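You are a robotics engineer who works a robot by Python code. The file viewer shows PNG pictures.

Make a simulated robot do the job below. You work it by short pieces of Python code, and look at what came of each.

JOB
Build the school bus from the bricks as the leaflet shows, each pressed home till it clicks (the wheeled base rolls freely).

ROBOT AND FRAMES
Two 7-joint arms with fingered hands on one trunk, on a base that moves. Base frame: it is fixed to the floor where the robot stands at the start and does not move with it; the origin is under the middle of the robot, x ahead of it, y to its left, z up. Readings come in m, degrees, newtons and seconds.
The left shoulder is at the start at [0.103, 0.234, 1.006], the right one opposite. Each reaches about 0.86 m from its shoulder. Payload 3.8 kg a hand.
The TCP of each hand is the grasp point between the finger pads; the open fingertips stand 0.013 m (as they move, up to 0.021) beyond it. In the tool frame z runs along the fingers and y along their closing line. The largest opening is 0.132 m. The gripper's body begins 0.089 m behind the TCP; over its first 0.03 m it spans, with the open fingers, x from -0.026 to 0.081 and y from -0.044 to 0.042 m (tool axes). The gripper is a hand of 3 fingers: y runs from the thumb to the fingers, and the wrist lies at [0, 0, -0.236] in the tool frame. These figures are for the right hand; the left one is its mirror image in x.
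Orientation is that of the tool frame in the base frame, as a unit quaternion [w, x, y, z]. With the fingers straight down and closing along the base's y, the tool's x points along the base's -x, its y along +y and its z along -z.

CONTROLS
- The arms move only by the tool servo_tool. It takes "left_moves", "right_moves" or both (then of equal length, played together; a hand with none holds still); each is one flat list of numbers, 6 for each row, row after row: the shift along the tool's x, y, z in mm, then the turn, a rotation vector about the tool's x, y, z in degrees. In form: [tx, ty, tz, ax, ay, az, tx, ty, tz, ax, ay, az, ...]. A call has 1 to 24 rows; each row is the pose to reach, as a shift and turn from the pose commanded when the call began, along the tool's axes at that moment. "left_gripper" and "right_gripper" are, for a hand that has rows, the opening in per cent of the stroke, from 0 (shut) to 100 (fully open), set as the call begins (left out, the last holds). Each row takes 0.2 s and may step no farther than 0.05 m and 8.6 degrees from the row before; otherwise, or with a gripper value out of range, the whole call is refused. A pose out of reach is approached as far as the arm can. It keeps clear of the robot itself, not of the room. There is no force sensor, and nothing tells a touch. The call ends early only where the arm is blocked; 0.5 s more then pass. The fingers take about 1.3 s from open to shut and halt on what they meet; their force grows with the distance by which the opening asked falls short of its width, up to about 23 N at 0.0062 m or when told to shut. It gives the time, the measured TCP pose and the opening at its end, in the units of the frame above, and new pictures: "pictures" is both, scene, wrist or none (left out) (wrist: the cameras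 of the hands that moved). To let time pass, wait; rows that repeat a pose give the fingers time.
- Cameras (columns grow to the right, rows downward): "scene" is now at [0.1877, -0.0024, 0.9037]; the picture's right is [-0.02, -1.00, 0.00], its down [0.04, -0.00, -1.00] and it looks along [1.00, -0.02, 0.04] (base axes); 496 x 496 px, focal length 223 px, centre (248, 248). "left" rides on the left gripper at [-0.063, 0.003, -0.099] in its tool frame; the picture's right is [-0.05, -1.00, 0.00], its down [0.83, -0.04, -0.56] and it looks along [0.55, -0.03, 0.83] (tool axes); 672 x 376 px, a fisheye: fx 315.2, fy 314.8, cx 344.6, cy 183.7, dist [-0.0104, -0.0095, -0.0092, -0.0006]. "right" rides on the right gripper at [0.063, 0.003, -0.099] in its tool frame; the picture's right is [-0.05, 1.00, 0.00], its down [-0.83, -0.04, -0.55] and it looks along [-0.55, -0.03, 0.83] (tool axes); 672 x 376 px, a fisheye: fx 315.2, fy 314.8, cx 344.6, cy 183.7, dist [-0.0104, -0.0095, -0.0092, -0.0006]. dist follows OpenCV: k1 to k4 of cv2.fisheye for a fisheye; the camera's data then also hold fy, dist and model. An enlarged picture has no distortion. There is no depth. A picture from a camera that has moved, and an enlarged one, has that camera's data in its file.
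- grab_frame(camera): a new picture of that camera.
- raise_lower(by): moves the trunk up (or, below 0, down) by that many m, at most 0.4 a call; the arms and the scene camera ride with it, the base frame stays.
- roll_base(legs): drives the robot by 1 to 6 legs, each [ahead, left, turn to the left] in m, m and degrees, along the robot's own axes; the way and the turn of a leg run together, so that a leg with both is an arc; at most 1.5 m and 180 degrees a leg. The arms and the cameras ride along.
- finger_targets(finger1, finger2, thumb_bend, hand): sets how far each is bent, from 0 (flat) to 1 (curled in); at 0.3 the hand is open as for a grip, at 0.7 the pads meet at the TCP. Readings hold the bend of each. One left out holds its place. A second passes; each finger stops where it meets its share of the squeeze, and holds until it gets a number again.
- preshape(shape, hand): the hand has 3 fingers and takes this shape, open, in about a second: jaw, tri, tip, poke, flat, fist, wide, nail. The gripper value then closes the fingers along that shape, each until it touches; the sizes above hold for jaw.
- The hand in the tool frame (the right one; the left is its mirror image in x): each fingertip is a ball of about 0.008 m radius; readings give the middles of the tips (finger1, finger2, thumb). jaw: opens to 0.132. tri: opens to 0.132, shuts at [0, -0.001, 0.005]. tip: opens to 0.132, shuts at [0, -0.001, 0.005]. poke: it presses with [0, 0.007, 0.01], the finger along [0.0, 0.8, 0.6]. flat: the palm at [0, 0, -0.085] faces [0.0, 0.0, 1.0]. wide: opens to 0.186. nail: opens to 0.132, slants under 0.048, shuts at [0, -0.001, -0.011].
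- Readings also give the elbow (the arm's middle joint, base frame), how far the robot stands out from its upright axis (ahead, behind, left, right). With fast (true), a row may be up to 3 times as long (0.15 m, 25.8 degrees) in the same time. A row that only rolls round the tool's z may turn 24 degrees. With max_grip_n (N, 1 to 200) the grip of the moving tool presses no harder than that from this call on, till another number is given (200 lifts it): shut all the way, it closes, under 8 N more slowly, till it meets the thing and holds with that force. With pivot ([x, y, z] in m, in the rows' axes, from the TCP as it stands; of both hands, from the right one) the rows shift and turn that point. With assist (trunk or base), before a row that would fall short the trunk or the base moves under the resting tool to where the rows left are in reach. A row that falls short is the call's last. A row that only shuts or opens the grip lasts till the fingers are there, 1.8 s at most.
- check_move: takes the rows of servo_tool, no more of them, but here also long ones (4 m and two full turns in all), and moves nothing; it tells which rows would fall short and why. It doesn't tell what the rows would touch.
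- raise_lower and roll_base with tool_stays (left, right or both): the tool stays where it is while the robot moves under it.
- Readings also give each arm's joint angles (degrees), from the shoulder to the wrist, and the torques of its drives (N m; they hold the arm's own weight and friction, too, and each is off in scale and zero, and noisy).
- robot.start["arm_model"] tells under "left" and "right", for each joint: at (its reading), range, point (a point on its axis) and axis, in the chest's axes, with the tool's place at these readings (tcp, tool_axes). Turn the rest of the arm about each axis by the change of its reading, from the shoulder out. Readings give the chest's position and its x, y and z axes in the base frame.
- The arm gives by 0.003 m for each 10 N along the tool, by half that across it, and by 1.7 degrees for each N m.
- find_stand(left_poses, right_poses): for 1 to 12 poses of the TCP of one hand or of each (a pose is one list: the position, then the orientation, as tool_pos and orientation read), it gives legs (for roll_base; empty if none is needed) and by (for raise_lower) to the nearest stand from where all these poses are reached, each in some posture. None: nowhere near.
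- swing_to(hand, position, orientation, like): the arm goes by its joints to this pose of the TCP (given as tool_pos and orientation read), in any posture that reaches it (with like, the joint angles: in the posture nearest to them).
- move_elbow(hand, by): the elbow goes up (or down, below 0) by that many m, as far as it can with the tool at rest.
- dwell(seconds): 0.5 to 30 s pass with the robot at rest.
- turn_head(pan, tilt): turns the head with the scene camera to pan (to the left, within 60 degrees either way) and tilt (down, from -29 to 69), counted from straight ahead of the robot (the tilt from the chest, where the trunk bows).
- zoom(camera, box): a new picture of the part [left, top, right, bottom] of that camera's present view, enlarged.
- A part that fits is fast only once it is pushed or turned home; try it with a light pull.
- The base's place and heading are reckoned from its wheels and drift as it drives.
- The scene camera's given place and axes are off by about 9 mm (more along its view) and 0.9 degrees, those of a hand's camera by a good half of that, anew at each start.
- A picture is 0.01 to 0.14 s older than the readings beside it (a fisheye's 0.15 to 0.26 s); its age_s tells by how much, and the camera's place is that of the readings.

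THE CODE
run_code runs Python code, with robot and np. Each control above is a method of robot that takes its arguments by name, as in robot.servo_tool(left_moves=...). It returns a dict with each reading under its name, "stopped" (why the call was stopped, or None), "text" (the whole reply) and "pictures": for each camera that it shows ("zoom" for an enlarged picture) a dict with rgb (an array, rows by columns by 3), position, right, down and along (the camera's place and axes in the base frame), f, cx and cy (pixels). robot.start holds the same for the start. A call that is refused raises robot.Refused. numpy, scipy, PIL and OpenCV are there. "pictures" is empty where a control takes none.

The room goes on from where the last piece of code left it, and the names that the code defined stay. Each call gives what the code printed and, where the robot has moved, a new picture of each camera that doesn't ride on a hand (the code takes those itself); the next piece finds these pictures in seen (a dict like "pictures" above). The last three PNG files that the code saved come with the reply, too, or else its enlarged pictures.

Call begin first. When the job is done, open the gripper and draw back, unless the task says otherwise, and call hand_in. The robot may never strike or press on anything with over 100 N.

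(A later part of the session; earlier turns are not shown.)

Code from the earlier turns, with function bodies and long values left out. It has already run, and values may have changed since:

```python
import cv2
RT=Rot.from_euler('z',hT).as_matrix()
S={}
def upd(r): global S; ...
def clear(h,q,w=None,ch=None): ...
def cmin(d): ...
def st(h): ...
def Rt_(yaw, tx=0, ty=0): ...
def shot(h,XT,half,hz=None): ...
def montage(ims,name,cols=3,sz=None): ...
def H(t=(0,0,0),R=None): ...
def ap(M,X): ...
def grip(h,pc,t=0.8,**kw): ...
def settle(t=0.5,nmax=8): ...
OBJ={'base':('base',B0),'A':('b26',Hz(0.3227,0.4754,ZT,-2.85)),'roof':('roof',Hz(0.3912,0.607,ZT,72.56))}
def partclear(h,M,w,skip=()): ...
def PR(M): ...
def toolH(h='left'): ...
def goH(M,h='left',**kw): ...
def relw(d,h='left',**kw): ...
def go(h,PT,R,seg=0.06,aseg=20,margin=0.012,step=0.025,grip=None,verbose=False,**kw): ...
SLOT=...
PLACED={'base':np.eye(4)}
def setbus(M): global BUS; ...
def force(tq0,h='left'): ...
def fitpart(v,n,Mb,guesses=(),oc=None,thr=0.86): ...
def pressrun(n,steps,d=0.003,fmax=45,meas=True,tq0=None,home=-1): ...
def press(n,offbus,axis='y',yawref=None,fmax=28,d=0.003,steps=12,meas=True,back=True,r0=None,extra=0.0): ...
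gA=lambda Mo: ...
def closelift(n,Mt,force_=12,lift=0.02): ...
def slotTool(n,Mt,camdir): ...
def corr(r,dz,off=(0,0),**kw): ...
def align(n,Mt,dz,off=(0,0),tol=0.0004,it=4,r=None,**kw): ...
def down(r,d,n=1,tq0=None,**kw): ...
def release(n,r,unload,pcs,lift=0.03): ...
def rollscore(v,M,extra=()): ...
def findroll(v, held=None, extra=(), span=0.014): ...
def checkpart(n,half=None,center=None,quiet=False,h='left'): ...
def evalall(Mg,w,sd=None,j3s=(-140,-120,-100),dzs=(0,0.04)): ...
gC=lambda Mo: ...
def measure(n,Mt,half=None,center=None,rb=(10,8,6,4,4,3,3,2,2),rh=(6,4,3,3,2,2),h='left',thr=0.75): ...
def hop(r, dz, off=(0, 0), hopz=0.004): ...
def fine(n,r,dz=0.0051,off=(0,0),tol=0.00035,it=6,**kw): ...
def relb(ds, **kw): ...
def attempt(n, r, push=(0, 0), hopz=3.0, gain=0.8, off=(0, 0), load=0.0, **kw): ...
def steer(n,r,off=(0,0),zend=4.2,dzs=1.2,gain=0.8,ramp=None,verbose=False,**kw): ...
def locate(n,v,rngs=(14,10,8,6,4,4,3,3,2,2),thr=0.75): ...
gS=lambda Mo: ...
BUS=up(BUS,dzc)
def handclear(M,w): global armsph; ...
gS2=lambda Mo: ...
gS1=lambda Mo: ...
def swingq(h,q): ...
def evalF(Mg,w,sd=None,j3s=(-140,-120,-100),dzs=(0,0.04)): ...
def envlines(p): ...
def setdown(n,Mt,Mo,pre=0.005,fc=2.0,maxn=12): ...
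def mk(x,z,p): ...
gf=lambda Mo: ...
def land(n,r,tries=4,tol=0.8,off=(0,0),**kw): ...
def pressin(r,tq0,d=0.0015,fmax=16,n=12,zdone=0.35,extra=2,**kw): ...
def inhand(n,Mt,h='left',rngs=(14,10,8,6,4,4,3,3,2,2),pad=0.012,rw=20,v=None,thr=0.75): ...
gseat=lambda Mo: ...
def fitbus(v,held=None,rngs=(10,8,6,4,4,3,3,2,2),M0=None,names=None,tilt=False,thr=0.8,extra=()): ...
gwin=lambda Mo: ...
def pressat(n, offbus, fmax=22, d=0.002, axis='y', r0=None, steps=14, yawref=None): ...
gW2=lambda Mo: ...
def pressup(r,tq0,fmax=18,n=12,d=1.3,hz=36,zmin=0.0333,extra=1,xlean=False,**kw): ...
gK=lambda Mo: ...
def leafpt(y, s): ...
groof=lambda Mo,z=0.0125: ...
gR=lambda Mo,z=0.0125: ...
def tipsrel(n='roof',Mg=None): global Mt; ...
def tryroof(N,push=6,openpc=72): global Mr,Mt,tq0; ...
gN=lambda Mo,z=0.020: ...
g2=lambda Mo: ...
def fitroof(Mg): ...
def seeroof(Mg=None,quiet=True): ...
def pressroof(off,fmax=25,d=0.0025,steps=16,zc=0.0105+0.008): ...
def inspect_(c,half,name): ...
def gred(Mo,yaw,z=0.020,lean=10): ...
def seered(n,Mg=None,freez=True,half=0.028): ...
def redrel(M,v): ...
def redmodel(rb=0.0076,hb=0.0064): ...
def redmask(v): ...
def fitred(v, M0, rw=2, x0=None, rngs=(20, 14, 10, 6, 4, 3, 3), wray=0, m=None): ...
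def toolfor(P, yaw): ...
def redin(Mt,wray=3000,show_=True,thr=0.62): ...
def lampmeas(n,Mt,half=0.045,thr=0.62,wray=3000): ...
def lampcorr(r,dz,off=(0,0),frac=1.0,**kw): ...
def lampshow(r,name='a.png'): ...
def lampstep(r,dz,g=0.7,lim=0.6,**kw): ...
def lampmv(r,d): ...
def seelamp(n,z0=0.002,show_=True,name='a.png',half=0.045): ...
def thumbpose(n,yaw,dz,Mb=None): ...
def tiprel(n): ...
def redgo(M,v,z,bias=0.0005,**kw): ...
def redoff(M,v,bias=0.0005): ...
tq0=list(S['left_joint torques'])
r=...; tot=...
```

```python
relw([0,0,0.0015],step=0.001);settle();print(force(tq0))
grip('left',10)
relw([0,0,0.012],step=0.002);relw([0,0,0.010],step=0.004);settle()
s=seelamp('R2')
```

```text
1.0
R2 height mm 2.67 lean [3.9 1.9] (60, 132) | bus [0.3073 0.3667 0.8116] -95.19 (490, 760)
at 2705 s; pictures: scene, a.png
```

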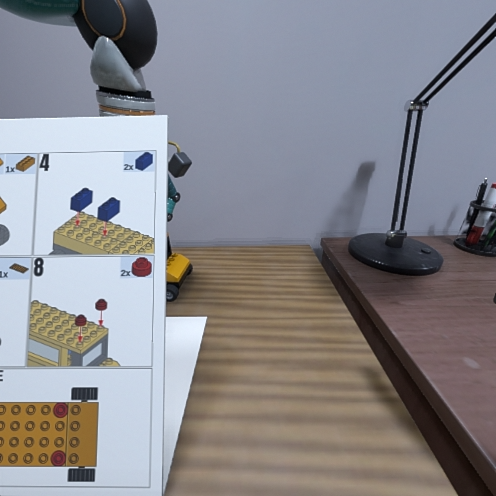

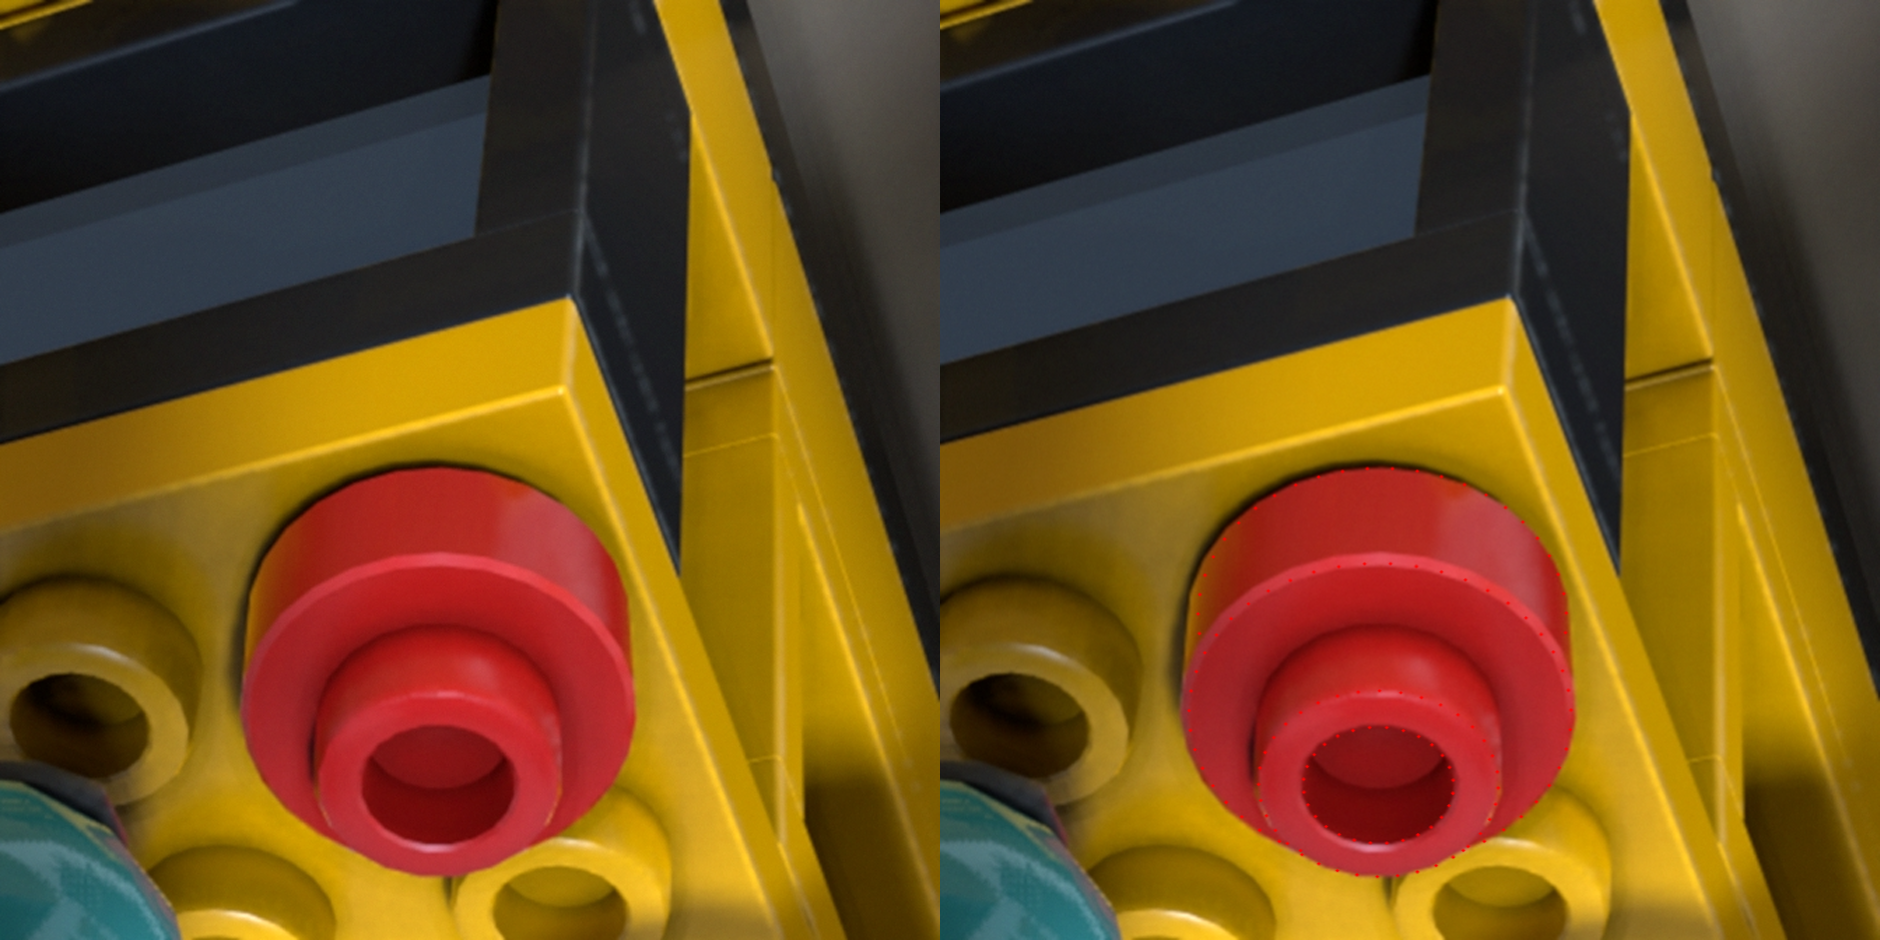

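```python
OBJ['R2']=('red',BUS@H(SLOT['R2'][:3,3]+[0,0,0.0027]))
def thumbpose(n,yaw,dz,Mb=None):
    Mb=BUS if Mb is None else Mb
    th=np.array([0,-0.0035,0.001]);T=np.eye(4);T[:3,:3]=RT.T@Rt_(yaw)
    T[:3,3]=ap(Mb,SLOT[n][None,:3,3])[0]+[0,0,0.0105+0.0085+dz]-T[:3,:3]@th;return T
relw([0,0,0.015],step=0.008);settle()
print(goH(thumbpose('R2',-110,0.035),step=0.008,astep=3));settle();st('left')
c=cmin(clear('left',S['left_joint angles'],0.132));print(c)
if c[1]>0.02:
    upd(robot.preshape(shape='jaw',hand='left'));grip('left',0,max_grip_n=200)
    print(S['left_fingertips'],S['left_width'])
    print(goH(thumbpose('R2',-110,0.016),step=0.006,astep=3));settle()
    tp,v,qb=tiprel('R2');print(tp.round(1),qb)
    relb([[-tp[2,0],-tp[2,1],-4],[-tp[2,0],-tp[2,1],26-tp[2,2]]],step=0.003);settle()
    tp,v,qb=tiprel('R2');print(tp.round(1),qb)
    montage([np.clip(v['rgb']*1.5,0,255).astype(np.uint8)],'a.png',2,900)
```

```text
True
left T [0.2854 0.3285 0.9323] z [ 0.006  0.    -1.   ] yaw -110.4 elb [0.149 0.581 1.259] w 0.0129 q [112.1, 80.5, -102.1, 108.2, 102.4, -71.3, 47.2] ('leaf', 0.06)
('leaf', 0.054)
[[-0.0116, -0.0001, 0.0041], [0.0125, 0.0, 0.0043], [0.0002, -0.0026, 0.0022]] 0.0
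True
[[ 12.3  -0.9  31.1]
 [-10.9   5.3  30.9]
 [  0.3  -0.3  33. ]] (532, 686)
[[ 12.1  -0.5  24.6]
 [-11.1   5.8  24.4]
 [  0.1   0.1  26.5]] (556, 699)
at 2722 s; pictures: scene, a.png
```

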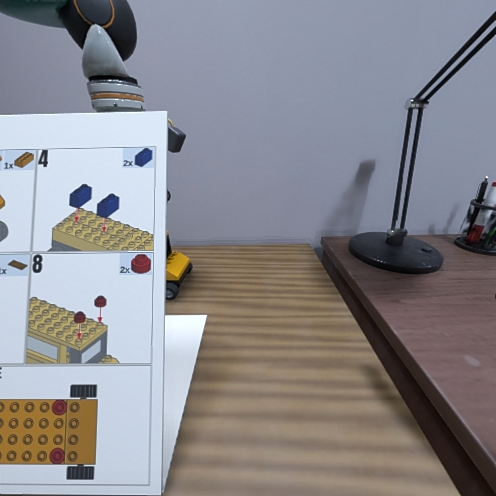

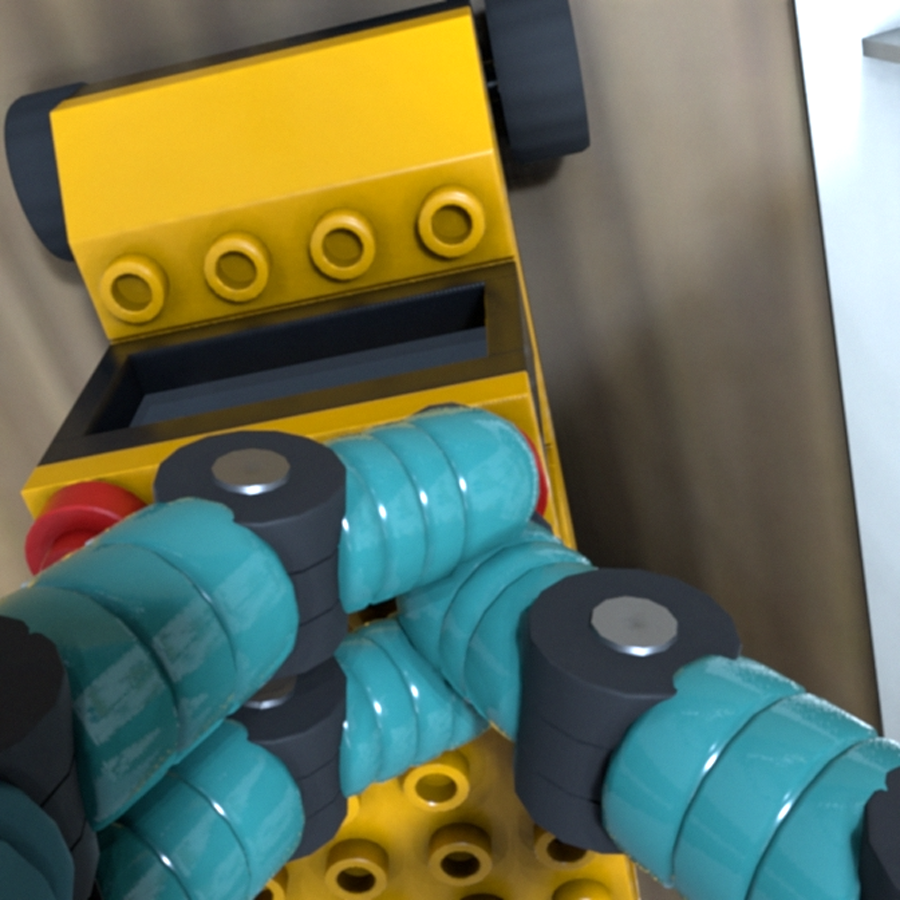

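```python
tq0=list(S['left_joint torques']);tot=0
for i in range(16):
    c=np.clip(-tp[2,:2]*0.35,-0.4,0.4)
    relb([[c[0],c[1],-1.5]],step=0.0015);settle();F=force(tq0);tot+=1.5;tp,v,qb=tiprel('R2');print(F,tp[2].round(1),tp[:2,2].round(1),BUS[:2,3].round(4),qb)
    if F>12.5 or np.hypot(*tp[2,:2])>3: break
relw([0,0,tot/1000+0.002],step=0.003);settle();relw([0,0,0.012],step=0.005);grip('left',30)
s=seelamp('R2')
```

```text
-0.3 [-1.   0.1 24.6] [22.7 22.5] [0.308 0.366] (574, 709)
0.2 [ 0.   0.1 22.8] [20.9 20.7] [0.307  0.3667] (566, 694)
2.9 [-0.4 -0.1 22.1] [20.2 20. ] [0.308  0.3673] (579, 708)
2.4 [-0.7 -0.5 20.5] [18.6 18.4] [0.3088 0.3666] (576, 709)
5.1 [ 0.   0.3 21. ] [17.7 17.5] [0.3074 0.3656] (585, 720)
5.0 [ 0.   0.4 20.9] [17.6 17.4] [0.3075 0.3656] (579, 714)
7.8 [-0.   0.3 20.4] [17.1 16.9] [0.3069 0.3648] (571, 706)
8.7 [ 0.   0.2 20.2] [16.9 16.7] [0.3078 0.3654] (569, 709)
10.6 [-0.1 -0.  19.8] [17.1 16.3] [0.3079 0.3642] (563, 710)
12.7 [-0.7  0.4 19.6] [16.9 16. ] [0.3079 0.3639] (569, 716)
R2 height mm 0.03 lean [-0.1 -0.2] (69, 138) | bus [0.3085 0.3672 0.8123] -95.21 (845, 1140)
at 2745 s; pictures: scene, a.png
```

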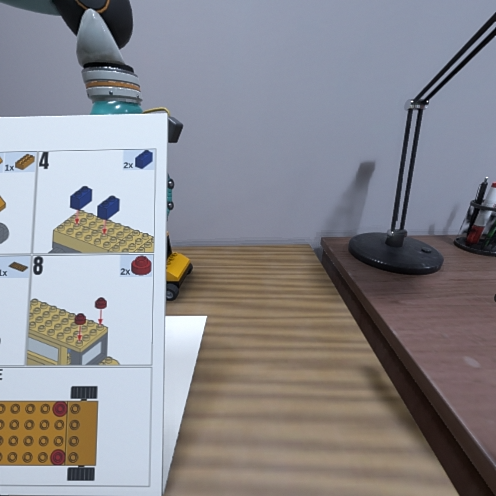

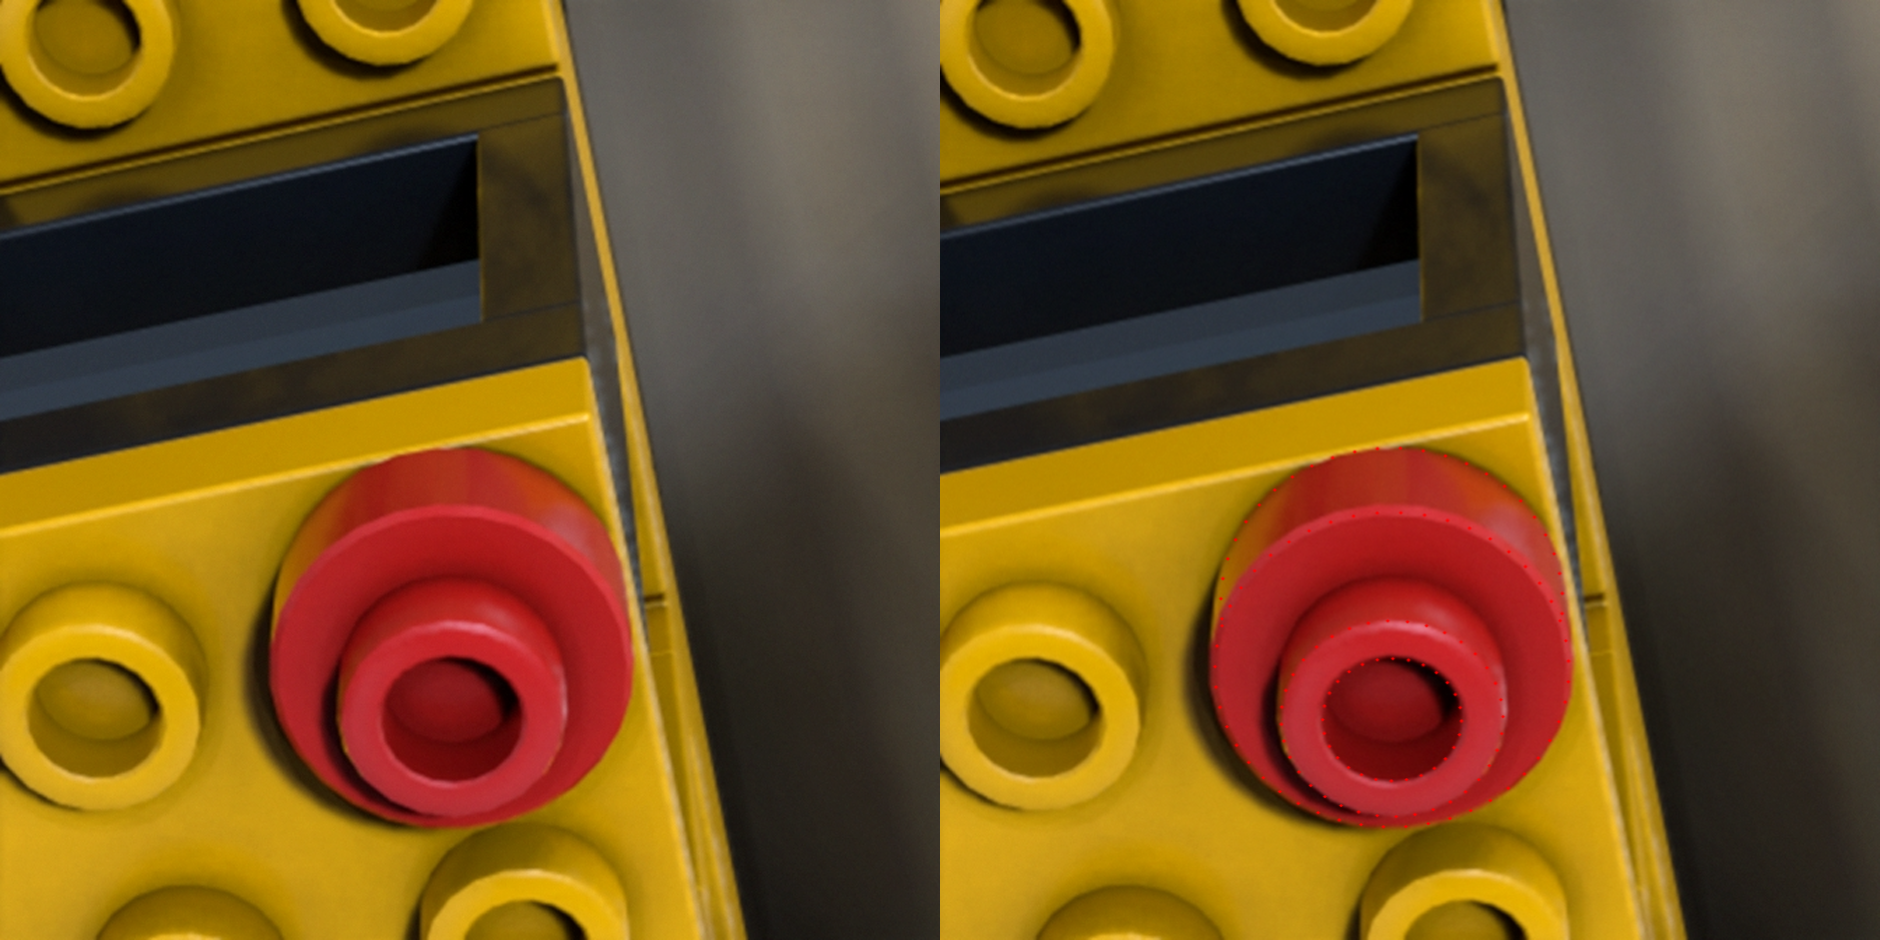

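```python
PLACED['R2']=SLOT['R2'].copy();setbus(BUS)
relw([0,0,0.012],step=0.008);grip('left',0)
Pr=ap(BUS,np.array([[-0.052,0,0.064]]))[0]
print(go('left',[Pr[0],Pr[1],0.925],Rt_(-95),step=0.012));settle();st('left')
pressroof((-0.036,0),fmax=30)
```

```text
True
left T [0.3133 0.4199 0.9251] z [ 0.004 -0.001 -1.   ] yaw -94.6 elb [0.116 0.626 1.249] w 0.0 q [106.9, 90.4, -101.9, 103.6, 102.5, -71.1, 47.6] ('leaf', 0.084)
(688, 808) xyz [0.3098 0.3824 0.8701] yaw -95.01 tilt(zaxis) [-0.12 -0.04]
corr [ 0.1 -1.6  6.4] (648, 757)
  F -0.6 tcp 1.8 corners [1.4 1.5 1.2 1.3] [0.3097 0.3822] (607, 719)
  F 0.8 tcp -0.8 corners [0.4 0.4 0.3 0.3] [0.3094 0.382 ] (607, 714)
  F 5.2 tcp -1.9 corners [1.7 1.7 1.6 1.6] [0.3089 0.3829] (608, 713)
  F 8.7 tcp -2.7 corners [1.2 1.3 0.9 1. ] [0.3093 0.3823] (607, 709)
  F 12.4 tcp -3.1 corners [1.2 1.4 0.9 1.1] [0.3093 0.3818] (604, 704)
  F 16.6 tcp -4.3 corners [0.5 0.7 0.6 0.8] [0.3082 0.3814] (596, 708)
  F 21.7 tcp -4.2 corners [1.3 1.4 1.1 1.3] [0.3092 0.38  ] (587, 702)
  F 24.7 tcp -4.5 corners [0.9 1.  1.  1. ] [0.3099 0.3802] (589, 706)
  F 24.6 tcp -5.9 corners [0.8 0.9 0.8 0.9] [0.3088 0.3801] (596, 705)
  F 29.0 tcp -6.2 corners [0.8 0.9 1.  1.1] [0.3088 0.3795] (595, 699)
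  F 33.5 tcp -6.3 corners [1.  1.  1.2 1.3] [0.309  0.3783] (588, 701)
at 2783 s; pictures: scene, 4857_zoom.png, 4862_zoom.png, 4866_zoom.png
```

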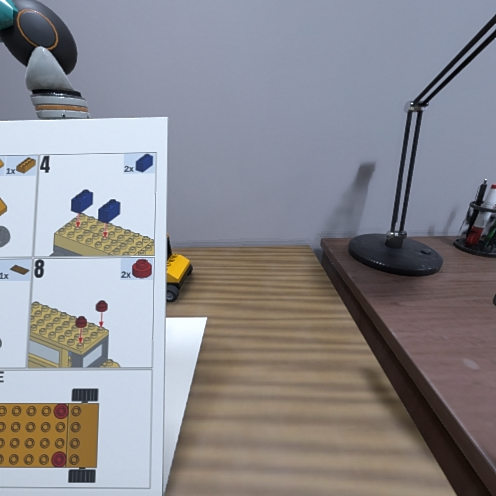

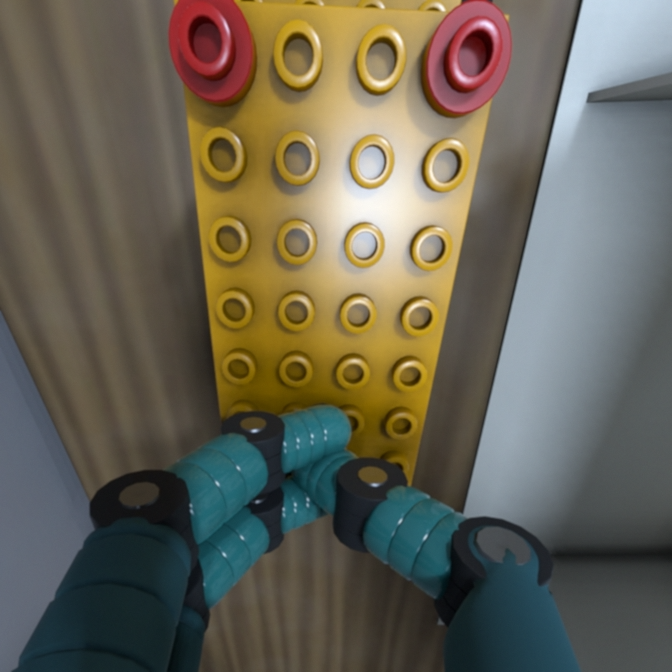

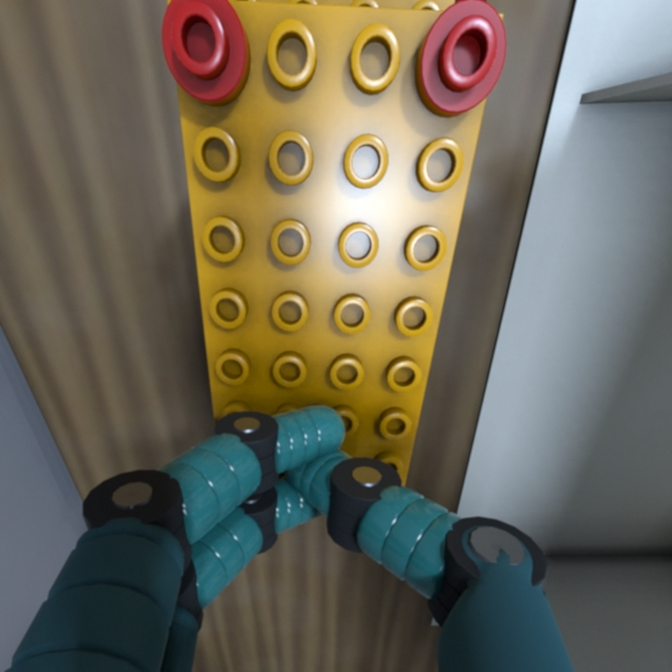

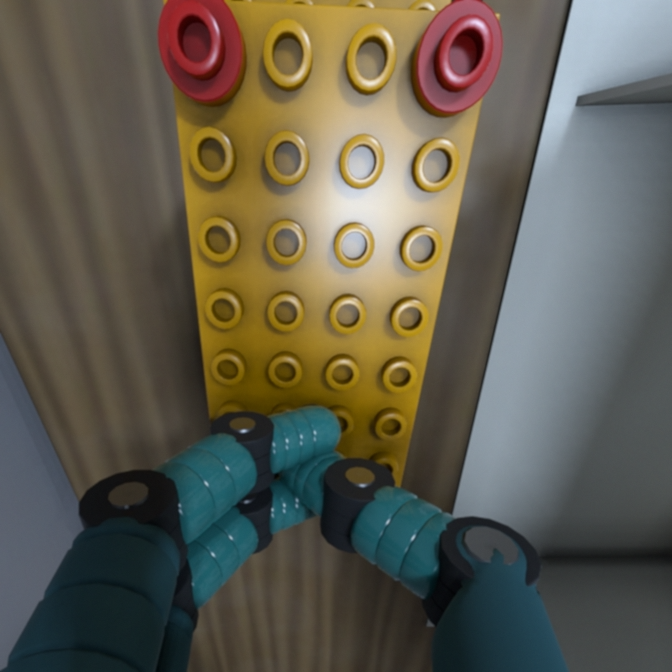

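```python
print(go('left',[0.312,0.40,0.965],Rt_(-95),step=0.015))
grip('left',75)
print(go('left',[0.30,0.27,0.965],Rt_(-96,0,20)))
Tt=np.eye(4);Tt[:3,:3]=RT.T@Rt_(-96,0,32);Tt[:3,3]=[0.298,0.255,0.895];print(cmin(partclear('left',Tt,S['left_width'])))
print(go('left',[0.298,0.255,0.895],Rt_(-96,0,32),step=0.015))
v=inspect_([0.045,0,0.035],0.06,'a.png')
```

```text
True
True
('roof', 0.047)
True
('leaf', 0.086) ('roof', 0.048)
xyz [0.3083 0.3653 0.8124] yaw -95.10 tilt(zaxis) [0.12 0.13] (784, 1115)
at 2797 s; pictures: scene, a.png
```

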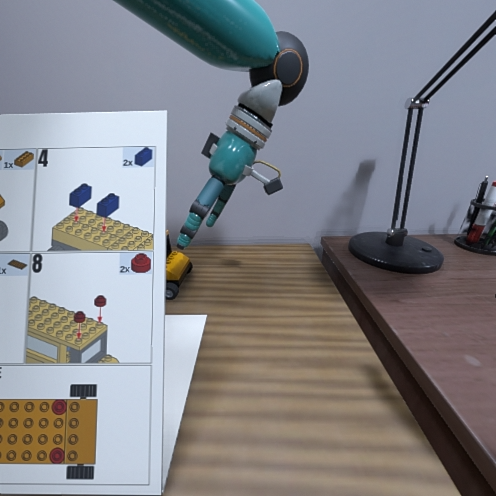

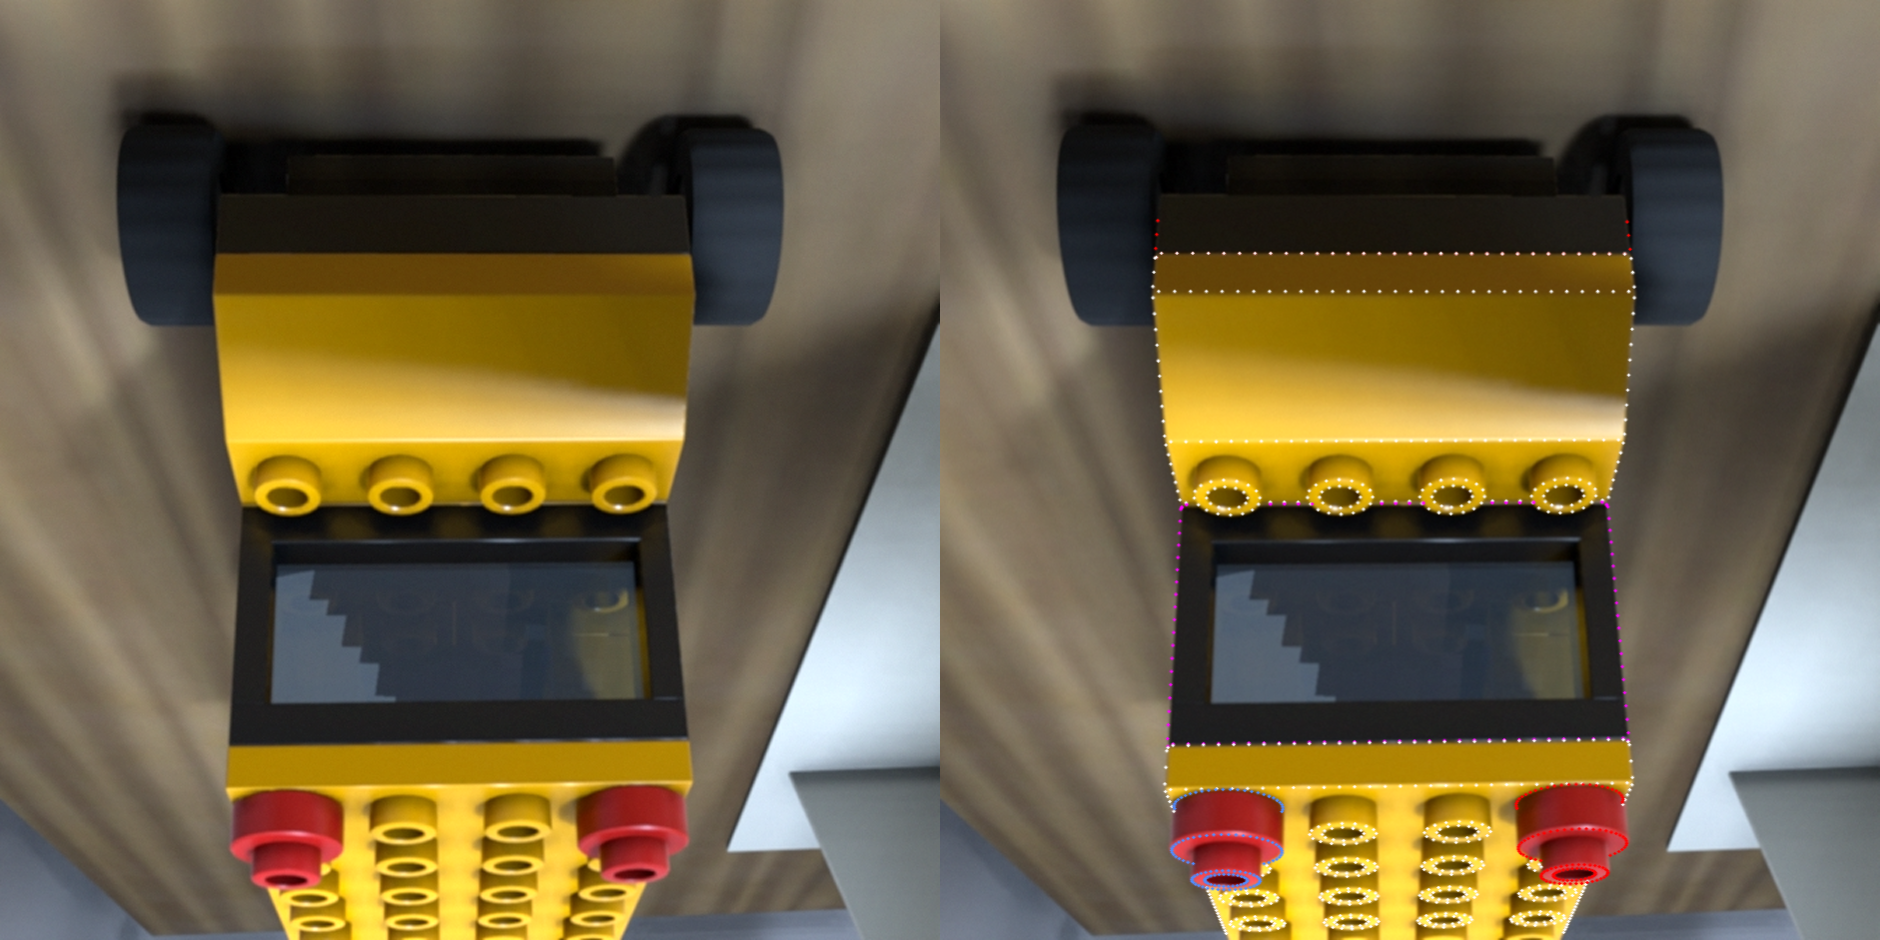

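```python
ims=[]
for n in('R1','R2'):
    vv=shot('left',ap(BUS,SLOT[n][None,:3,3])[0],0.014,0.01);ims.append(np.clip(vv['rgb'][::-1,::-1]*1.4,0,255).astype(np.uint8))
montage(ims,'b.png',2,700)
print(go('left',[0.30,0.27,0.975],Rt_(-96,0,15)))
print(go('left',[0.335,0.37,0.975],Rt_(-5,-10,0)))
Tt=np.eye(4);Tt[:3,:3]=RT.T@Rt_(-5,-18,0);Tt[:3,3]=[0.345,0.385,0.925];c=cmin(partclear('left',Tt,S['left_width']));print(c)
if c[1]>0.012: print(go('left',[0.345,0.385,0.925],Rt_(-5,-18,0),step=0.012))
settle();v=shot('left',ap(BUS,np.array([[-0.005,0.03,0.03]]))[0],0.09,0.035)
v2=shot('left',ap(BUS,np.array([[-0.055,0.032,0.04]]))[0],0.03,0.03)
montage([np.clip(v['rgb'][::-1,::-1]*1.6,0,255).astype(np.uint8),np.clip(v2['rgb'][::-1,::-1]*1.6,0,255).astype(np.uint8)],'a.png',2,940)
```

```text
True
True
('R1', 0.027)
True
at 2807 s; pictures: scene, b.png, a.png
```

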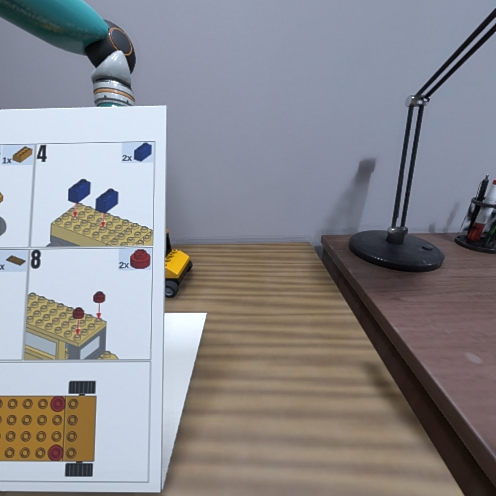

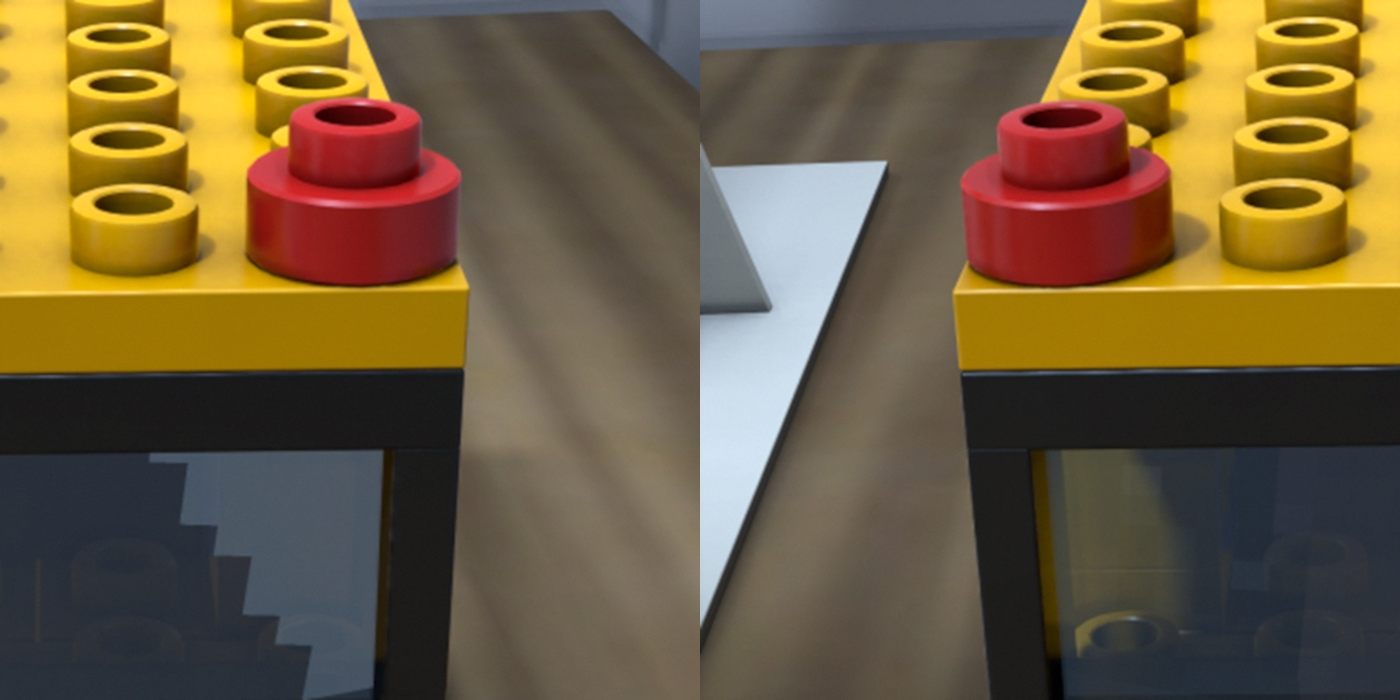

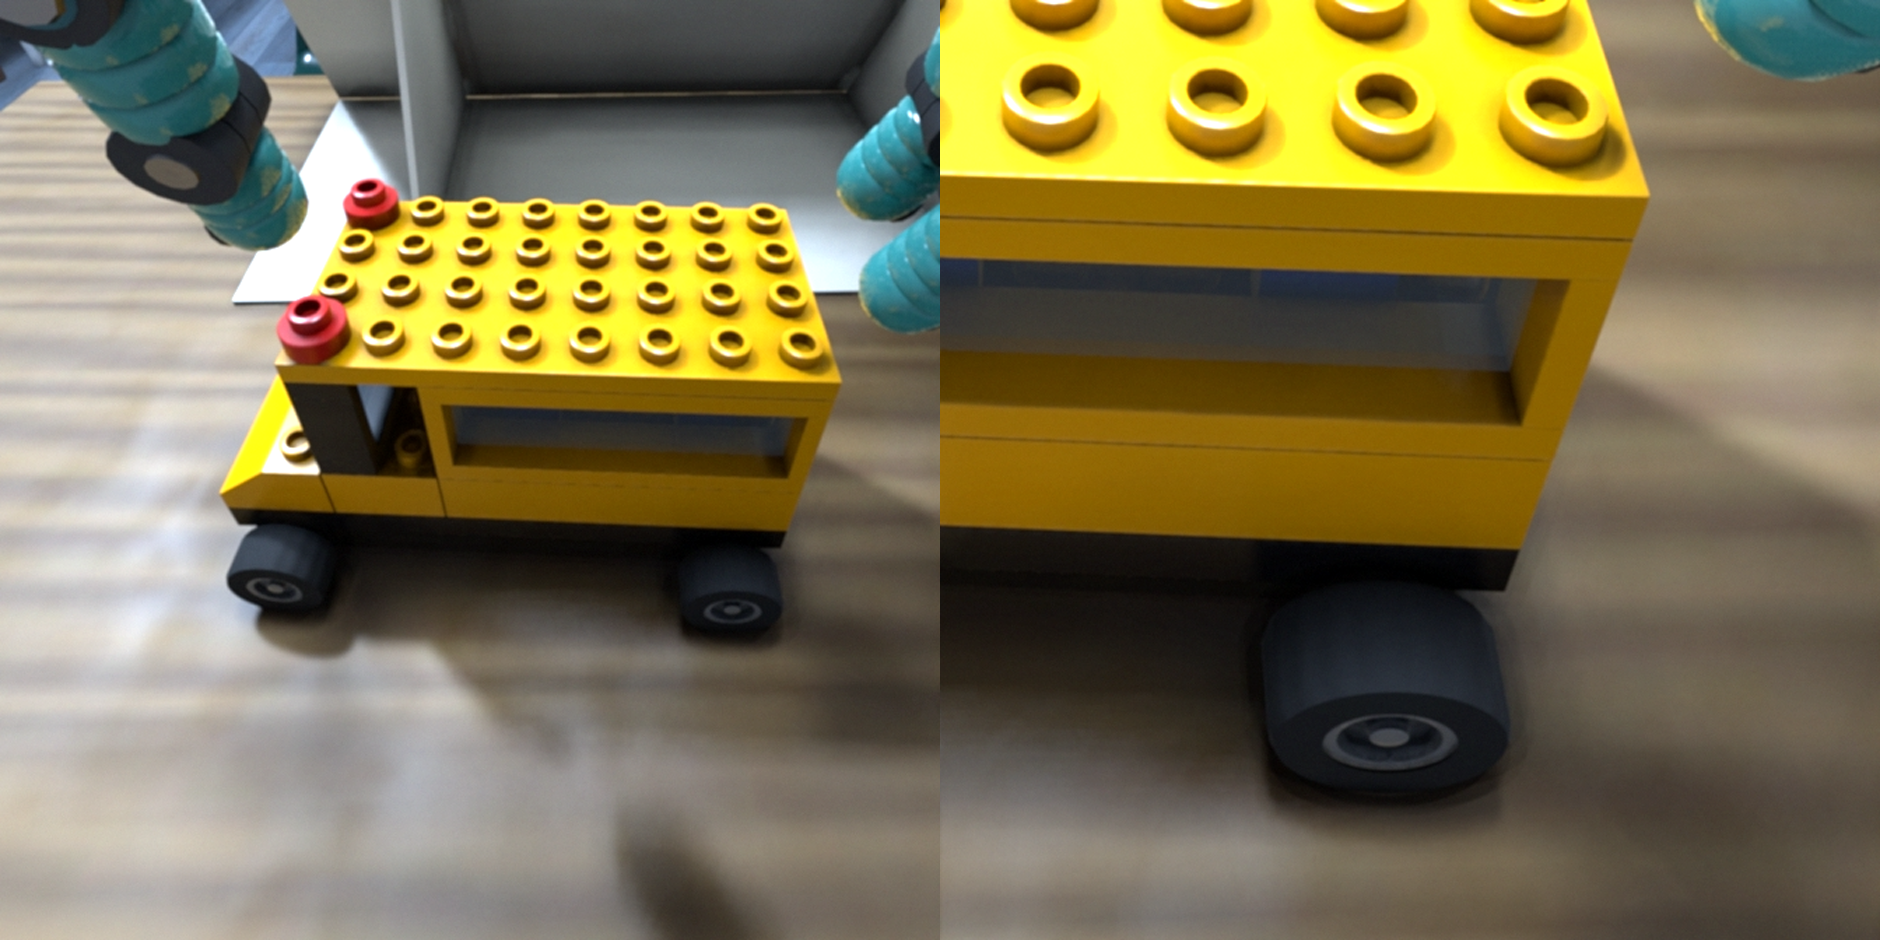

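```python
print(go('left',[0.335,0.38,0.985],Rt_(-5,-10,0),step=0.015))
print(go('left',[0.32,0.36,1.03],Rt_(-90,0,0)));settle();st('left')
p1=robot.grab_frame(camera='left')['pictures']['left']['rgb']
v=shot('left',ap(BUS,np.array([[0,0,0.04]]))[0],0.10,0.03)
print(go('left',[0.32,0.24,1.06],Rt_(-92,0,15)));grip('left',100);st('left')
p2=robot.grab_frame(camera='left')['pictures']['left']['rgb']
montage([cv2.resize(np.clip(p[::-1,::-1]*1.3,0,255).astype(np.uint8),None,fx=1.45,fy=1.45,interpolation=cv2.INTER_CUBIC) for p in(p1,p2)],'a.png',2)
z=robot.zoom(camera='scene',box=[0,240,170,495])['pictures']['zoom']['rgb']
montage([np.clip(np.rot90(v['rgb'],-1)*1.3,0,255).astype(np.uint8),z],'b.png',2)
```

```text
True
True
left T [0.3207 0.36   1.0321] z [-0.004 -0.002 -1.   ] yaw -90.2 elb [0.129 0.591 1.284] w 0.0987 q [122.3, 84.4, -100.9, 97.7, 111.0, -84.4, 55.4] ('leaf', 0.071)
True
left T [0.3181 0.2394 1.0607] z [-0.001  0.257 -0.966] yaw -91.6 elb [0.174 0.438 1.306] w 0.1313 q [125.8, 55.8, -100.2, 80.0, 111.2, -97.8, 64.4] ('leaf', 0.063)
at 2819 s; pictures: scene, a.png, b.png
```

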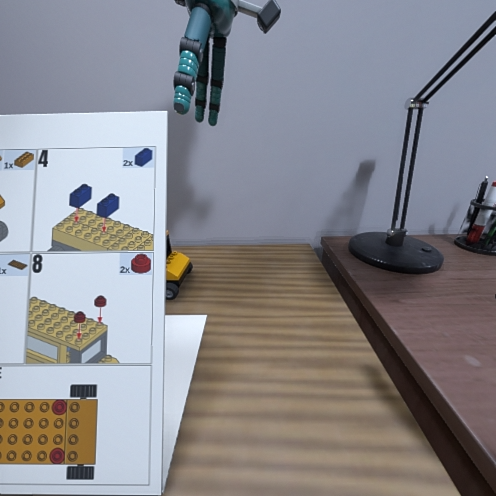

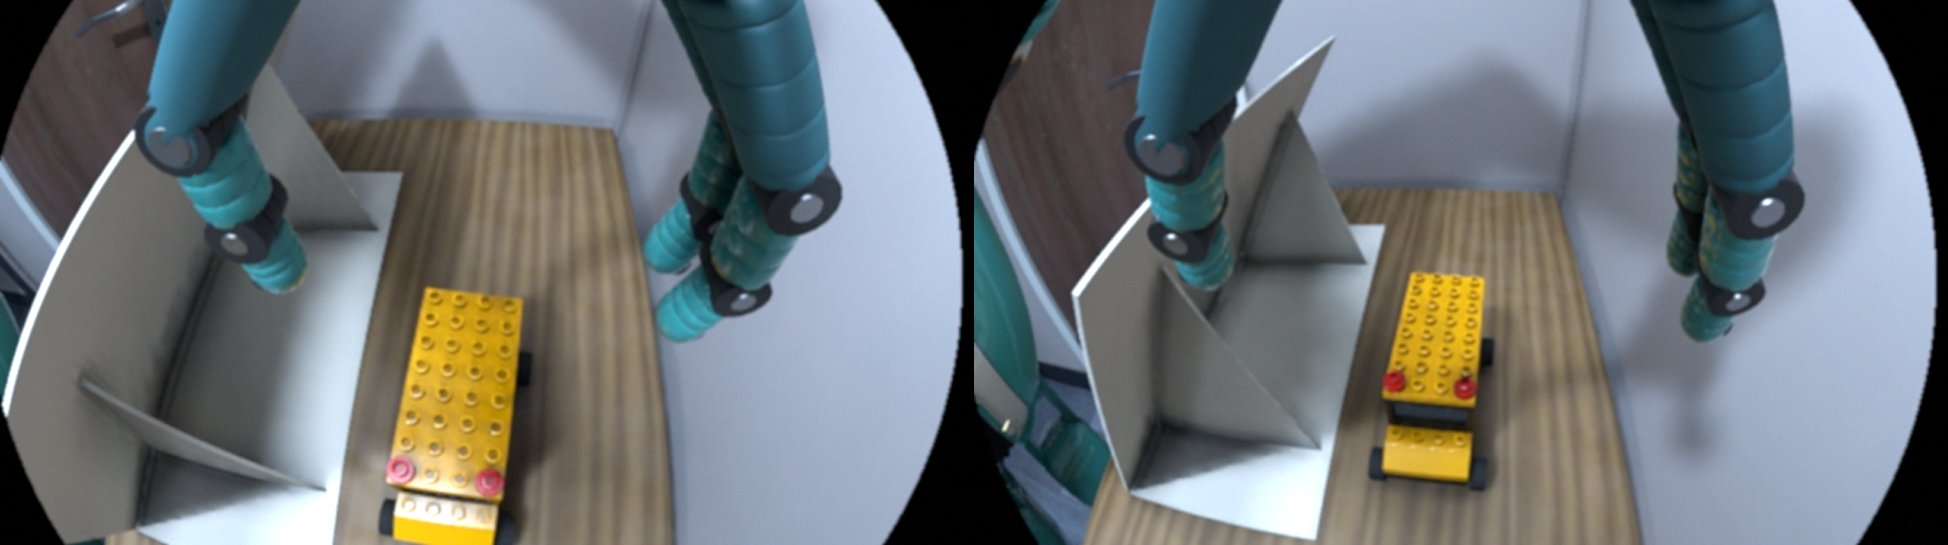

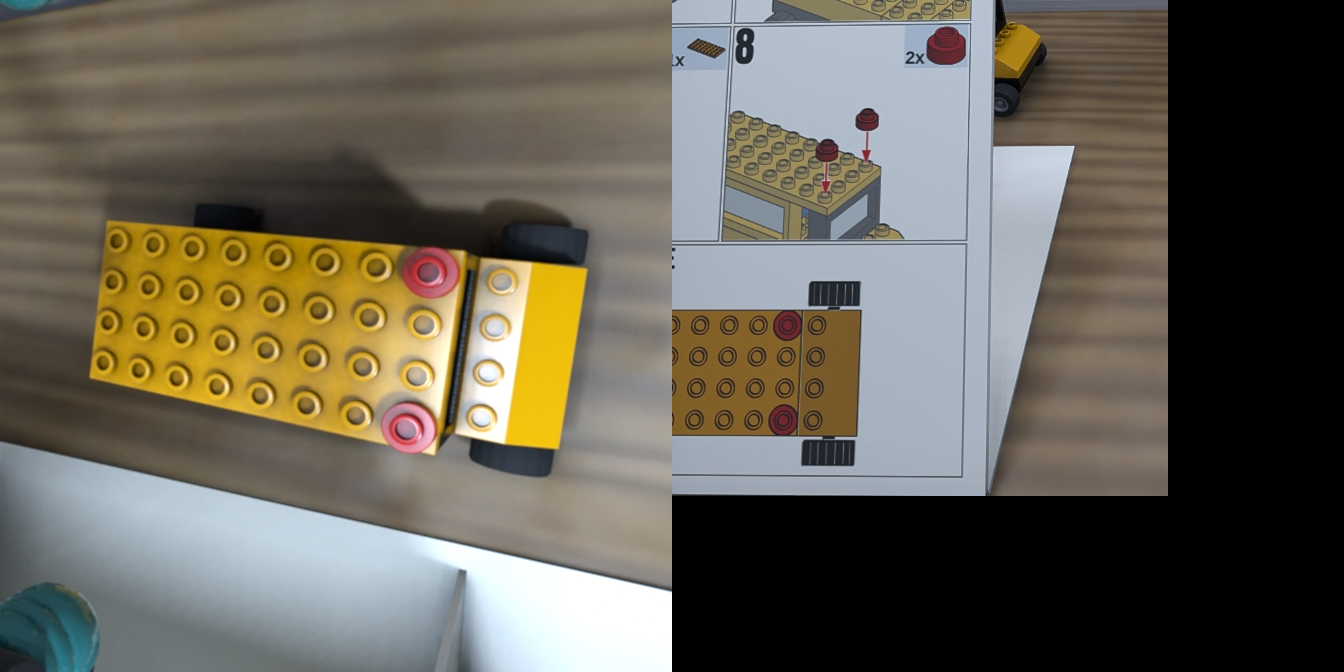

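```python
r_=upd(robot.turn_head(pan=52,tilt=25))
z=robot.zoom(camera='scene',box=[40,110,330,400])['pictures']['zoom']['rgb']
z2=robot.zoom(camera='scene',box=[60,240,330,495])['pictures']['zoom']['rgb']
montage([z,z2],'a.png',2)
print(S['left_width'],S['right_width'],cmin(clear('left',S['left_joint angles'])),cmin(partclear('left',toolH(),S['left_width'])))
```

```text
0.1313 0.132 ('leaf', 0.063) ('R2', 0.181)
at 2820 s; pictures: scene, a.png
```

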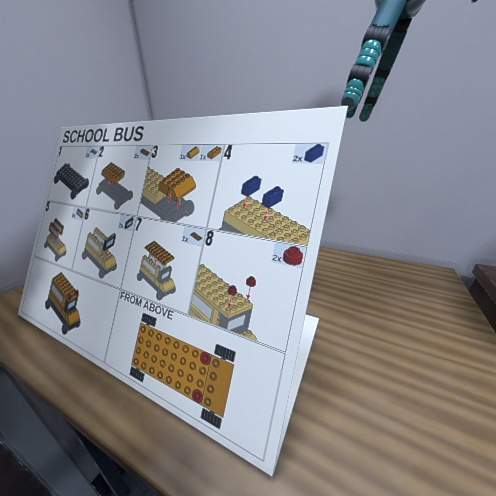

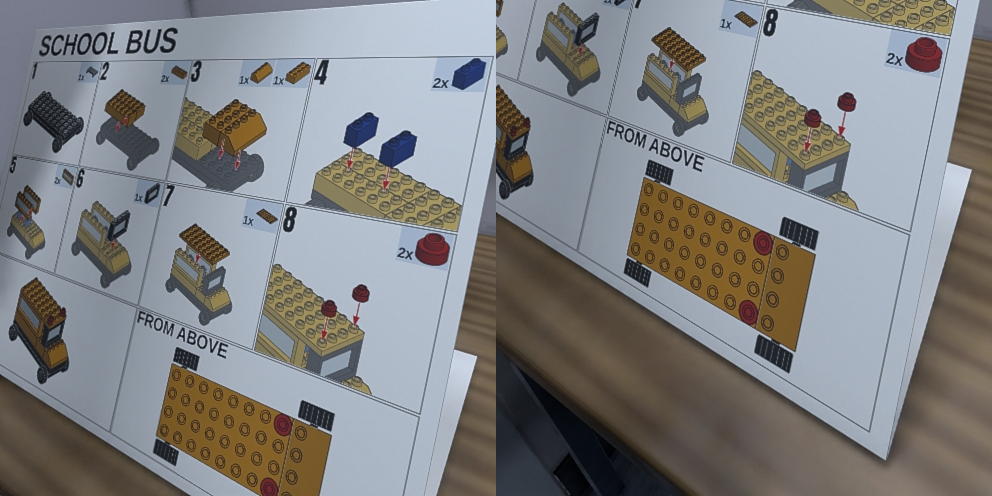

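Request:
hand_in()

```text
Handed in.
```

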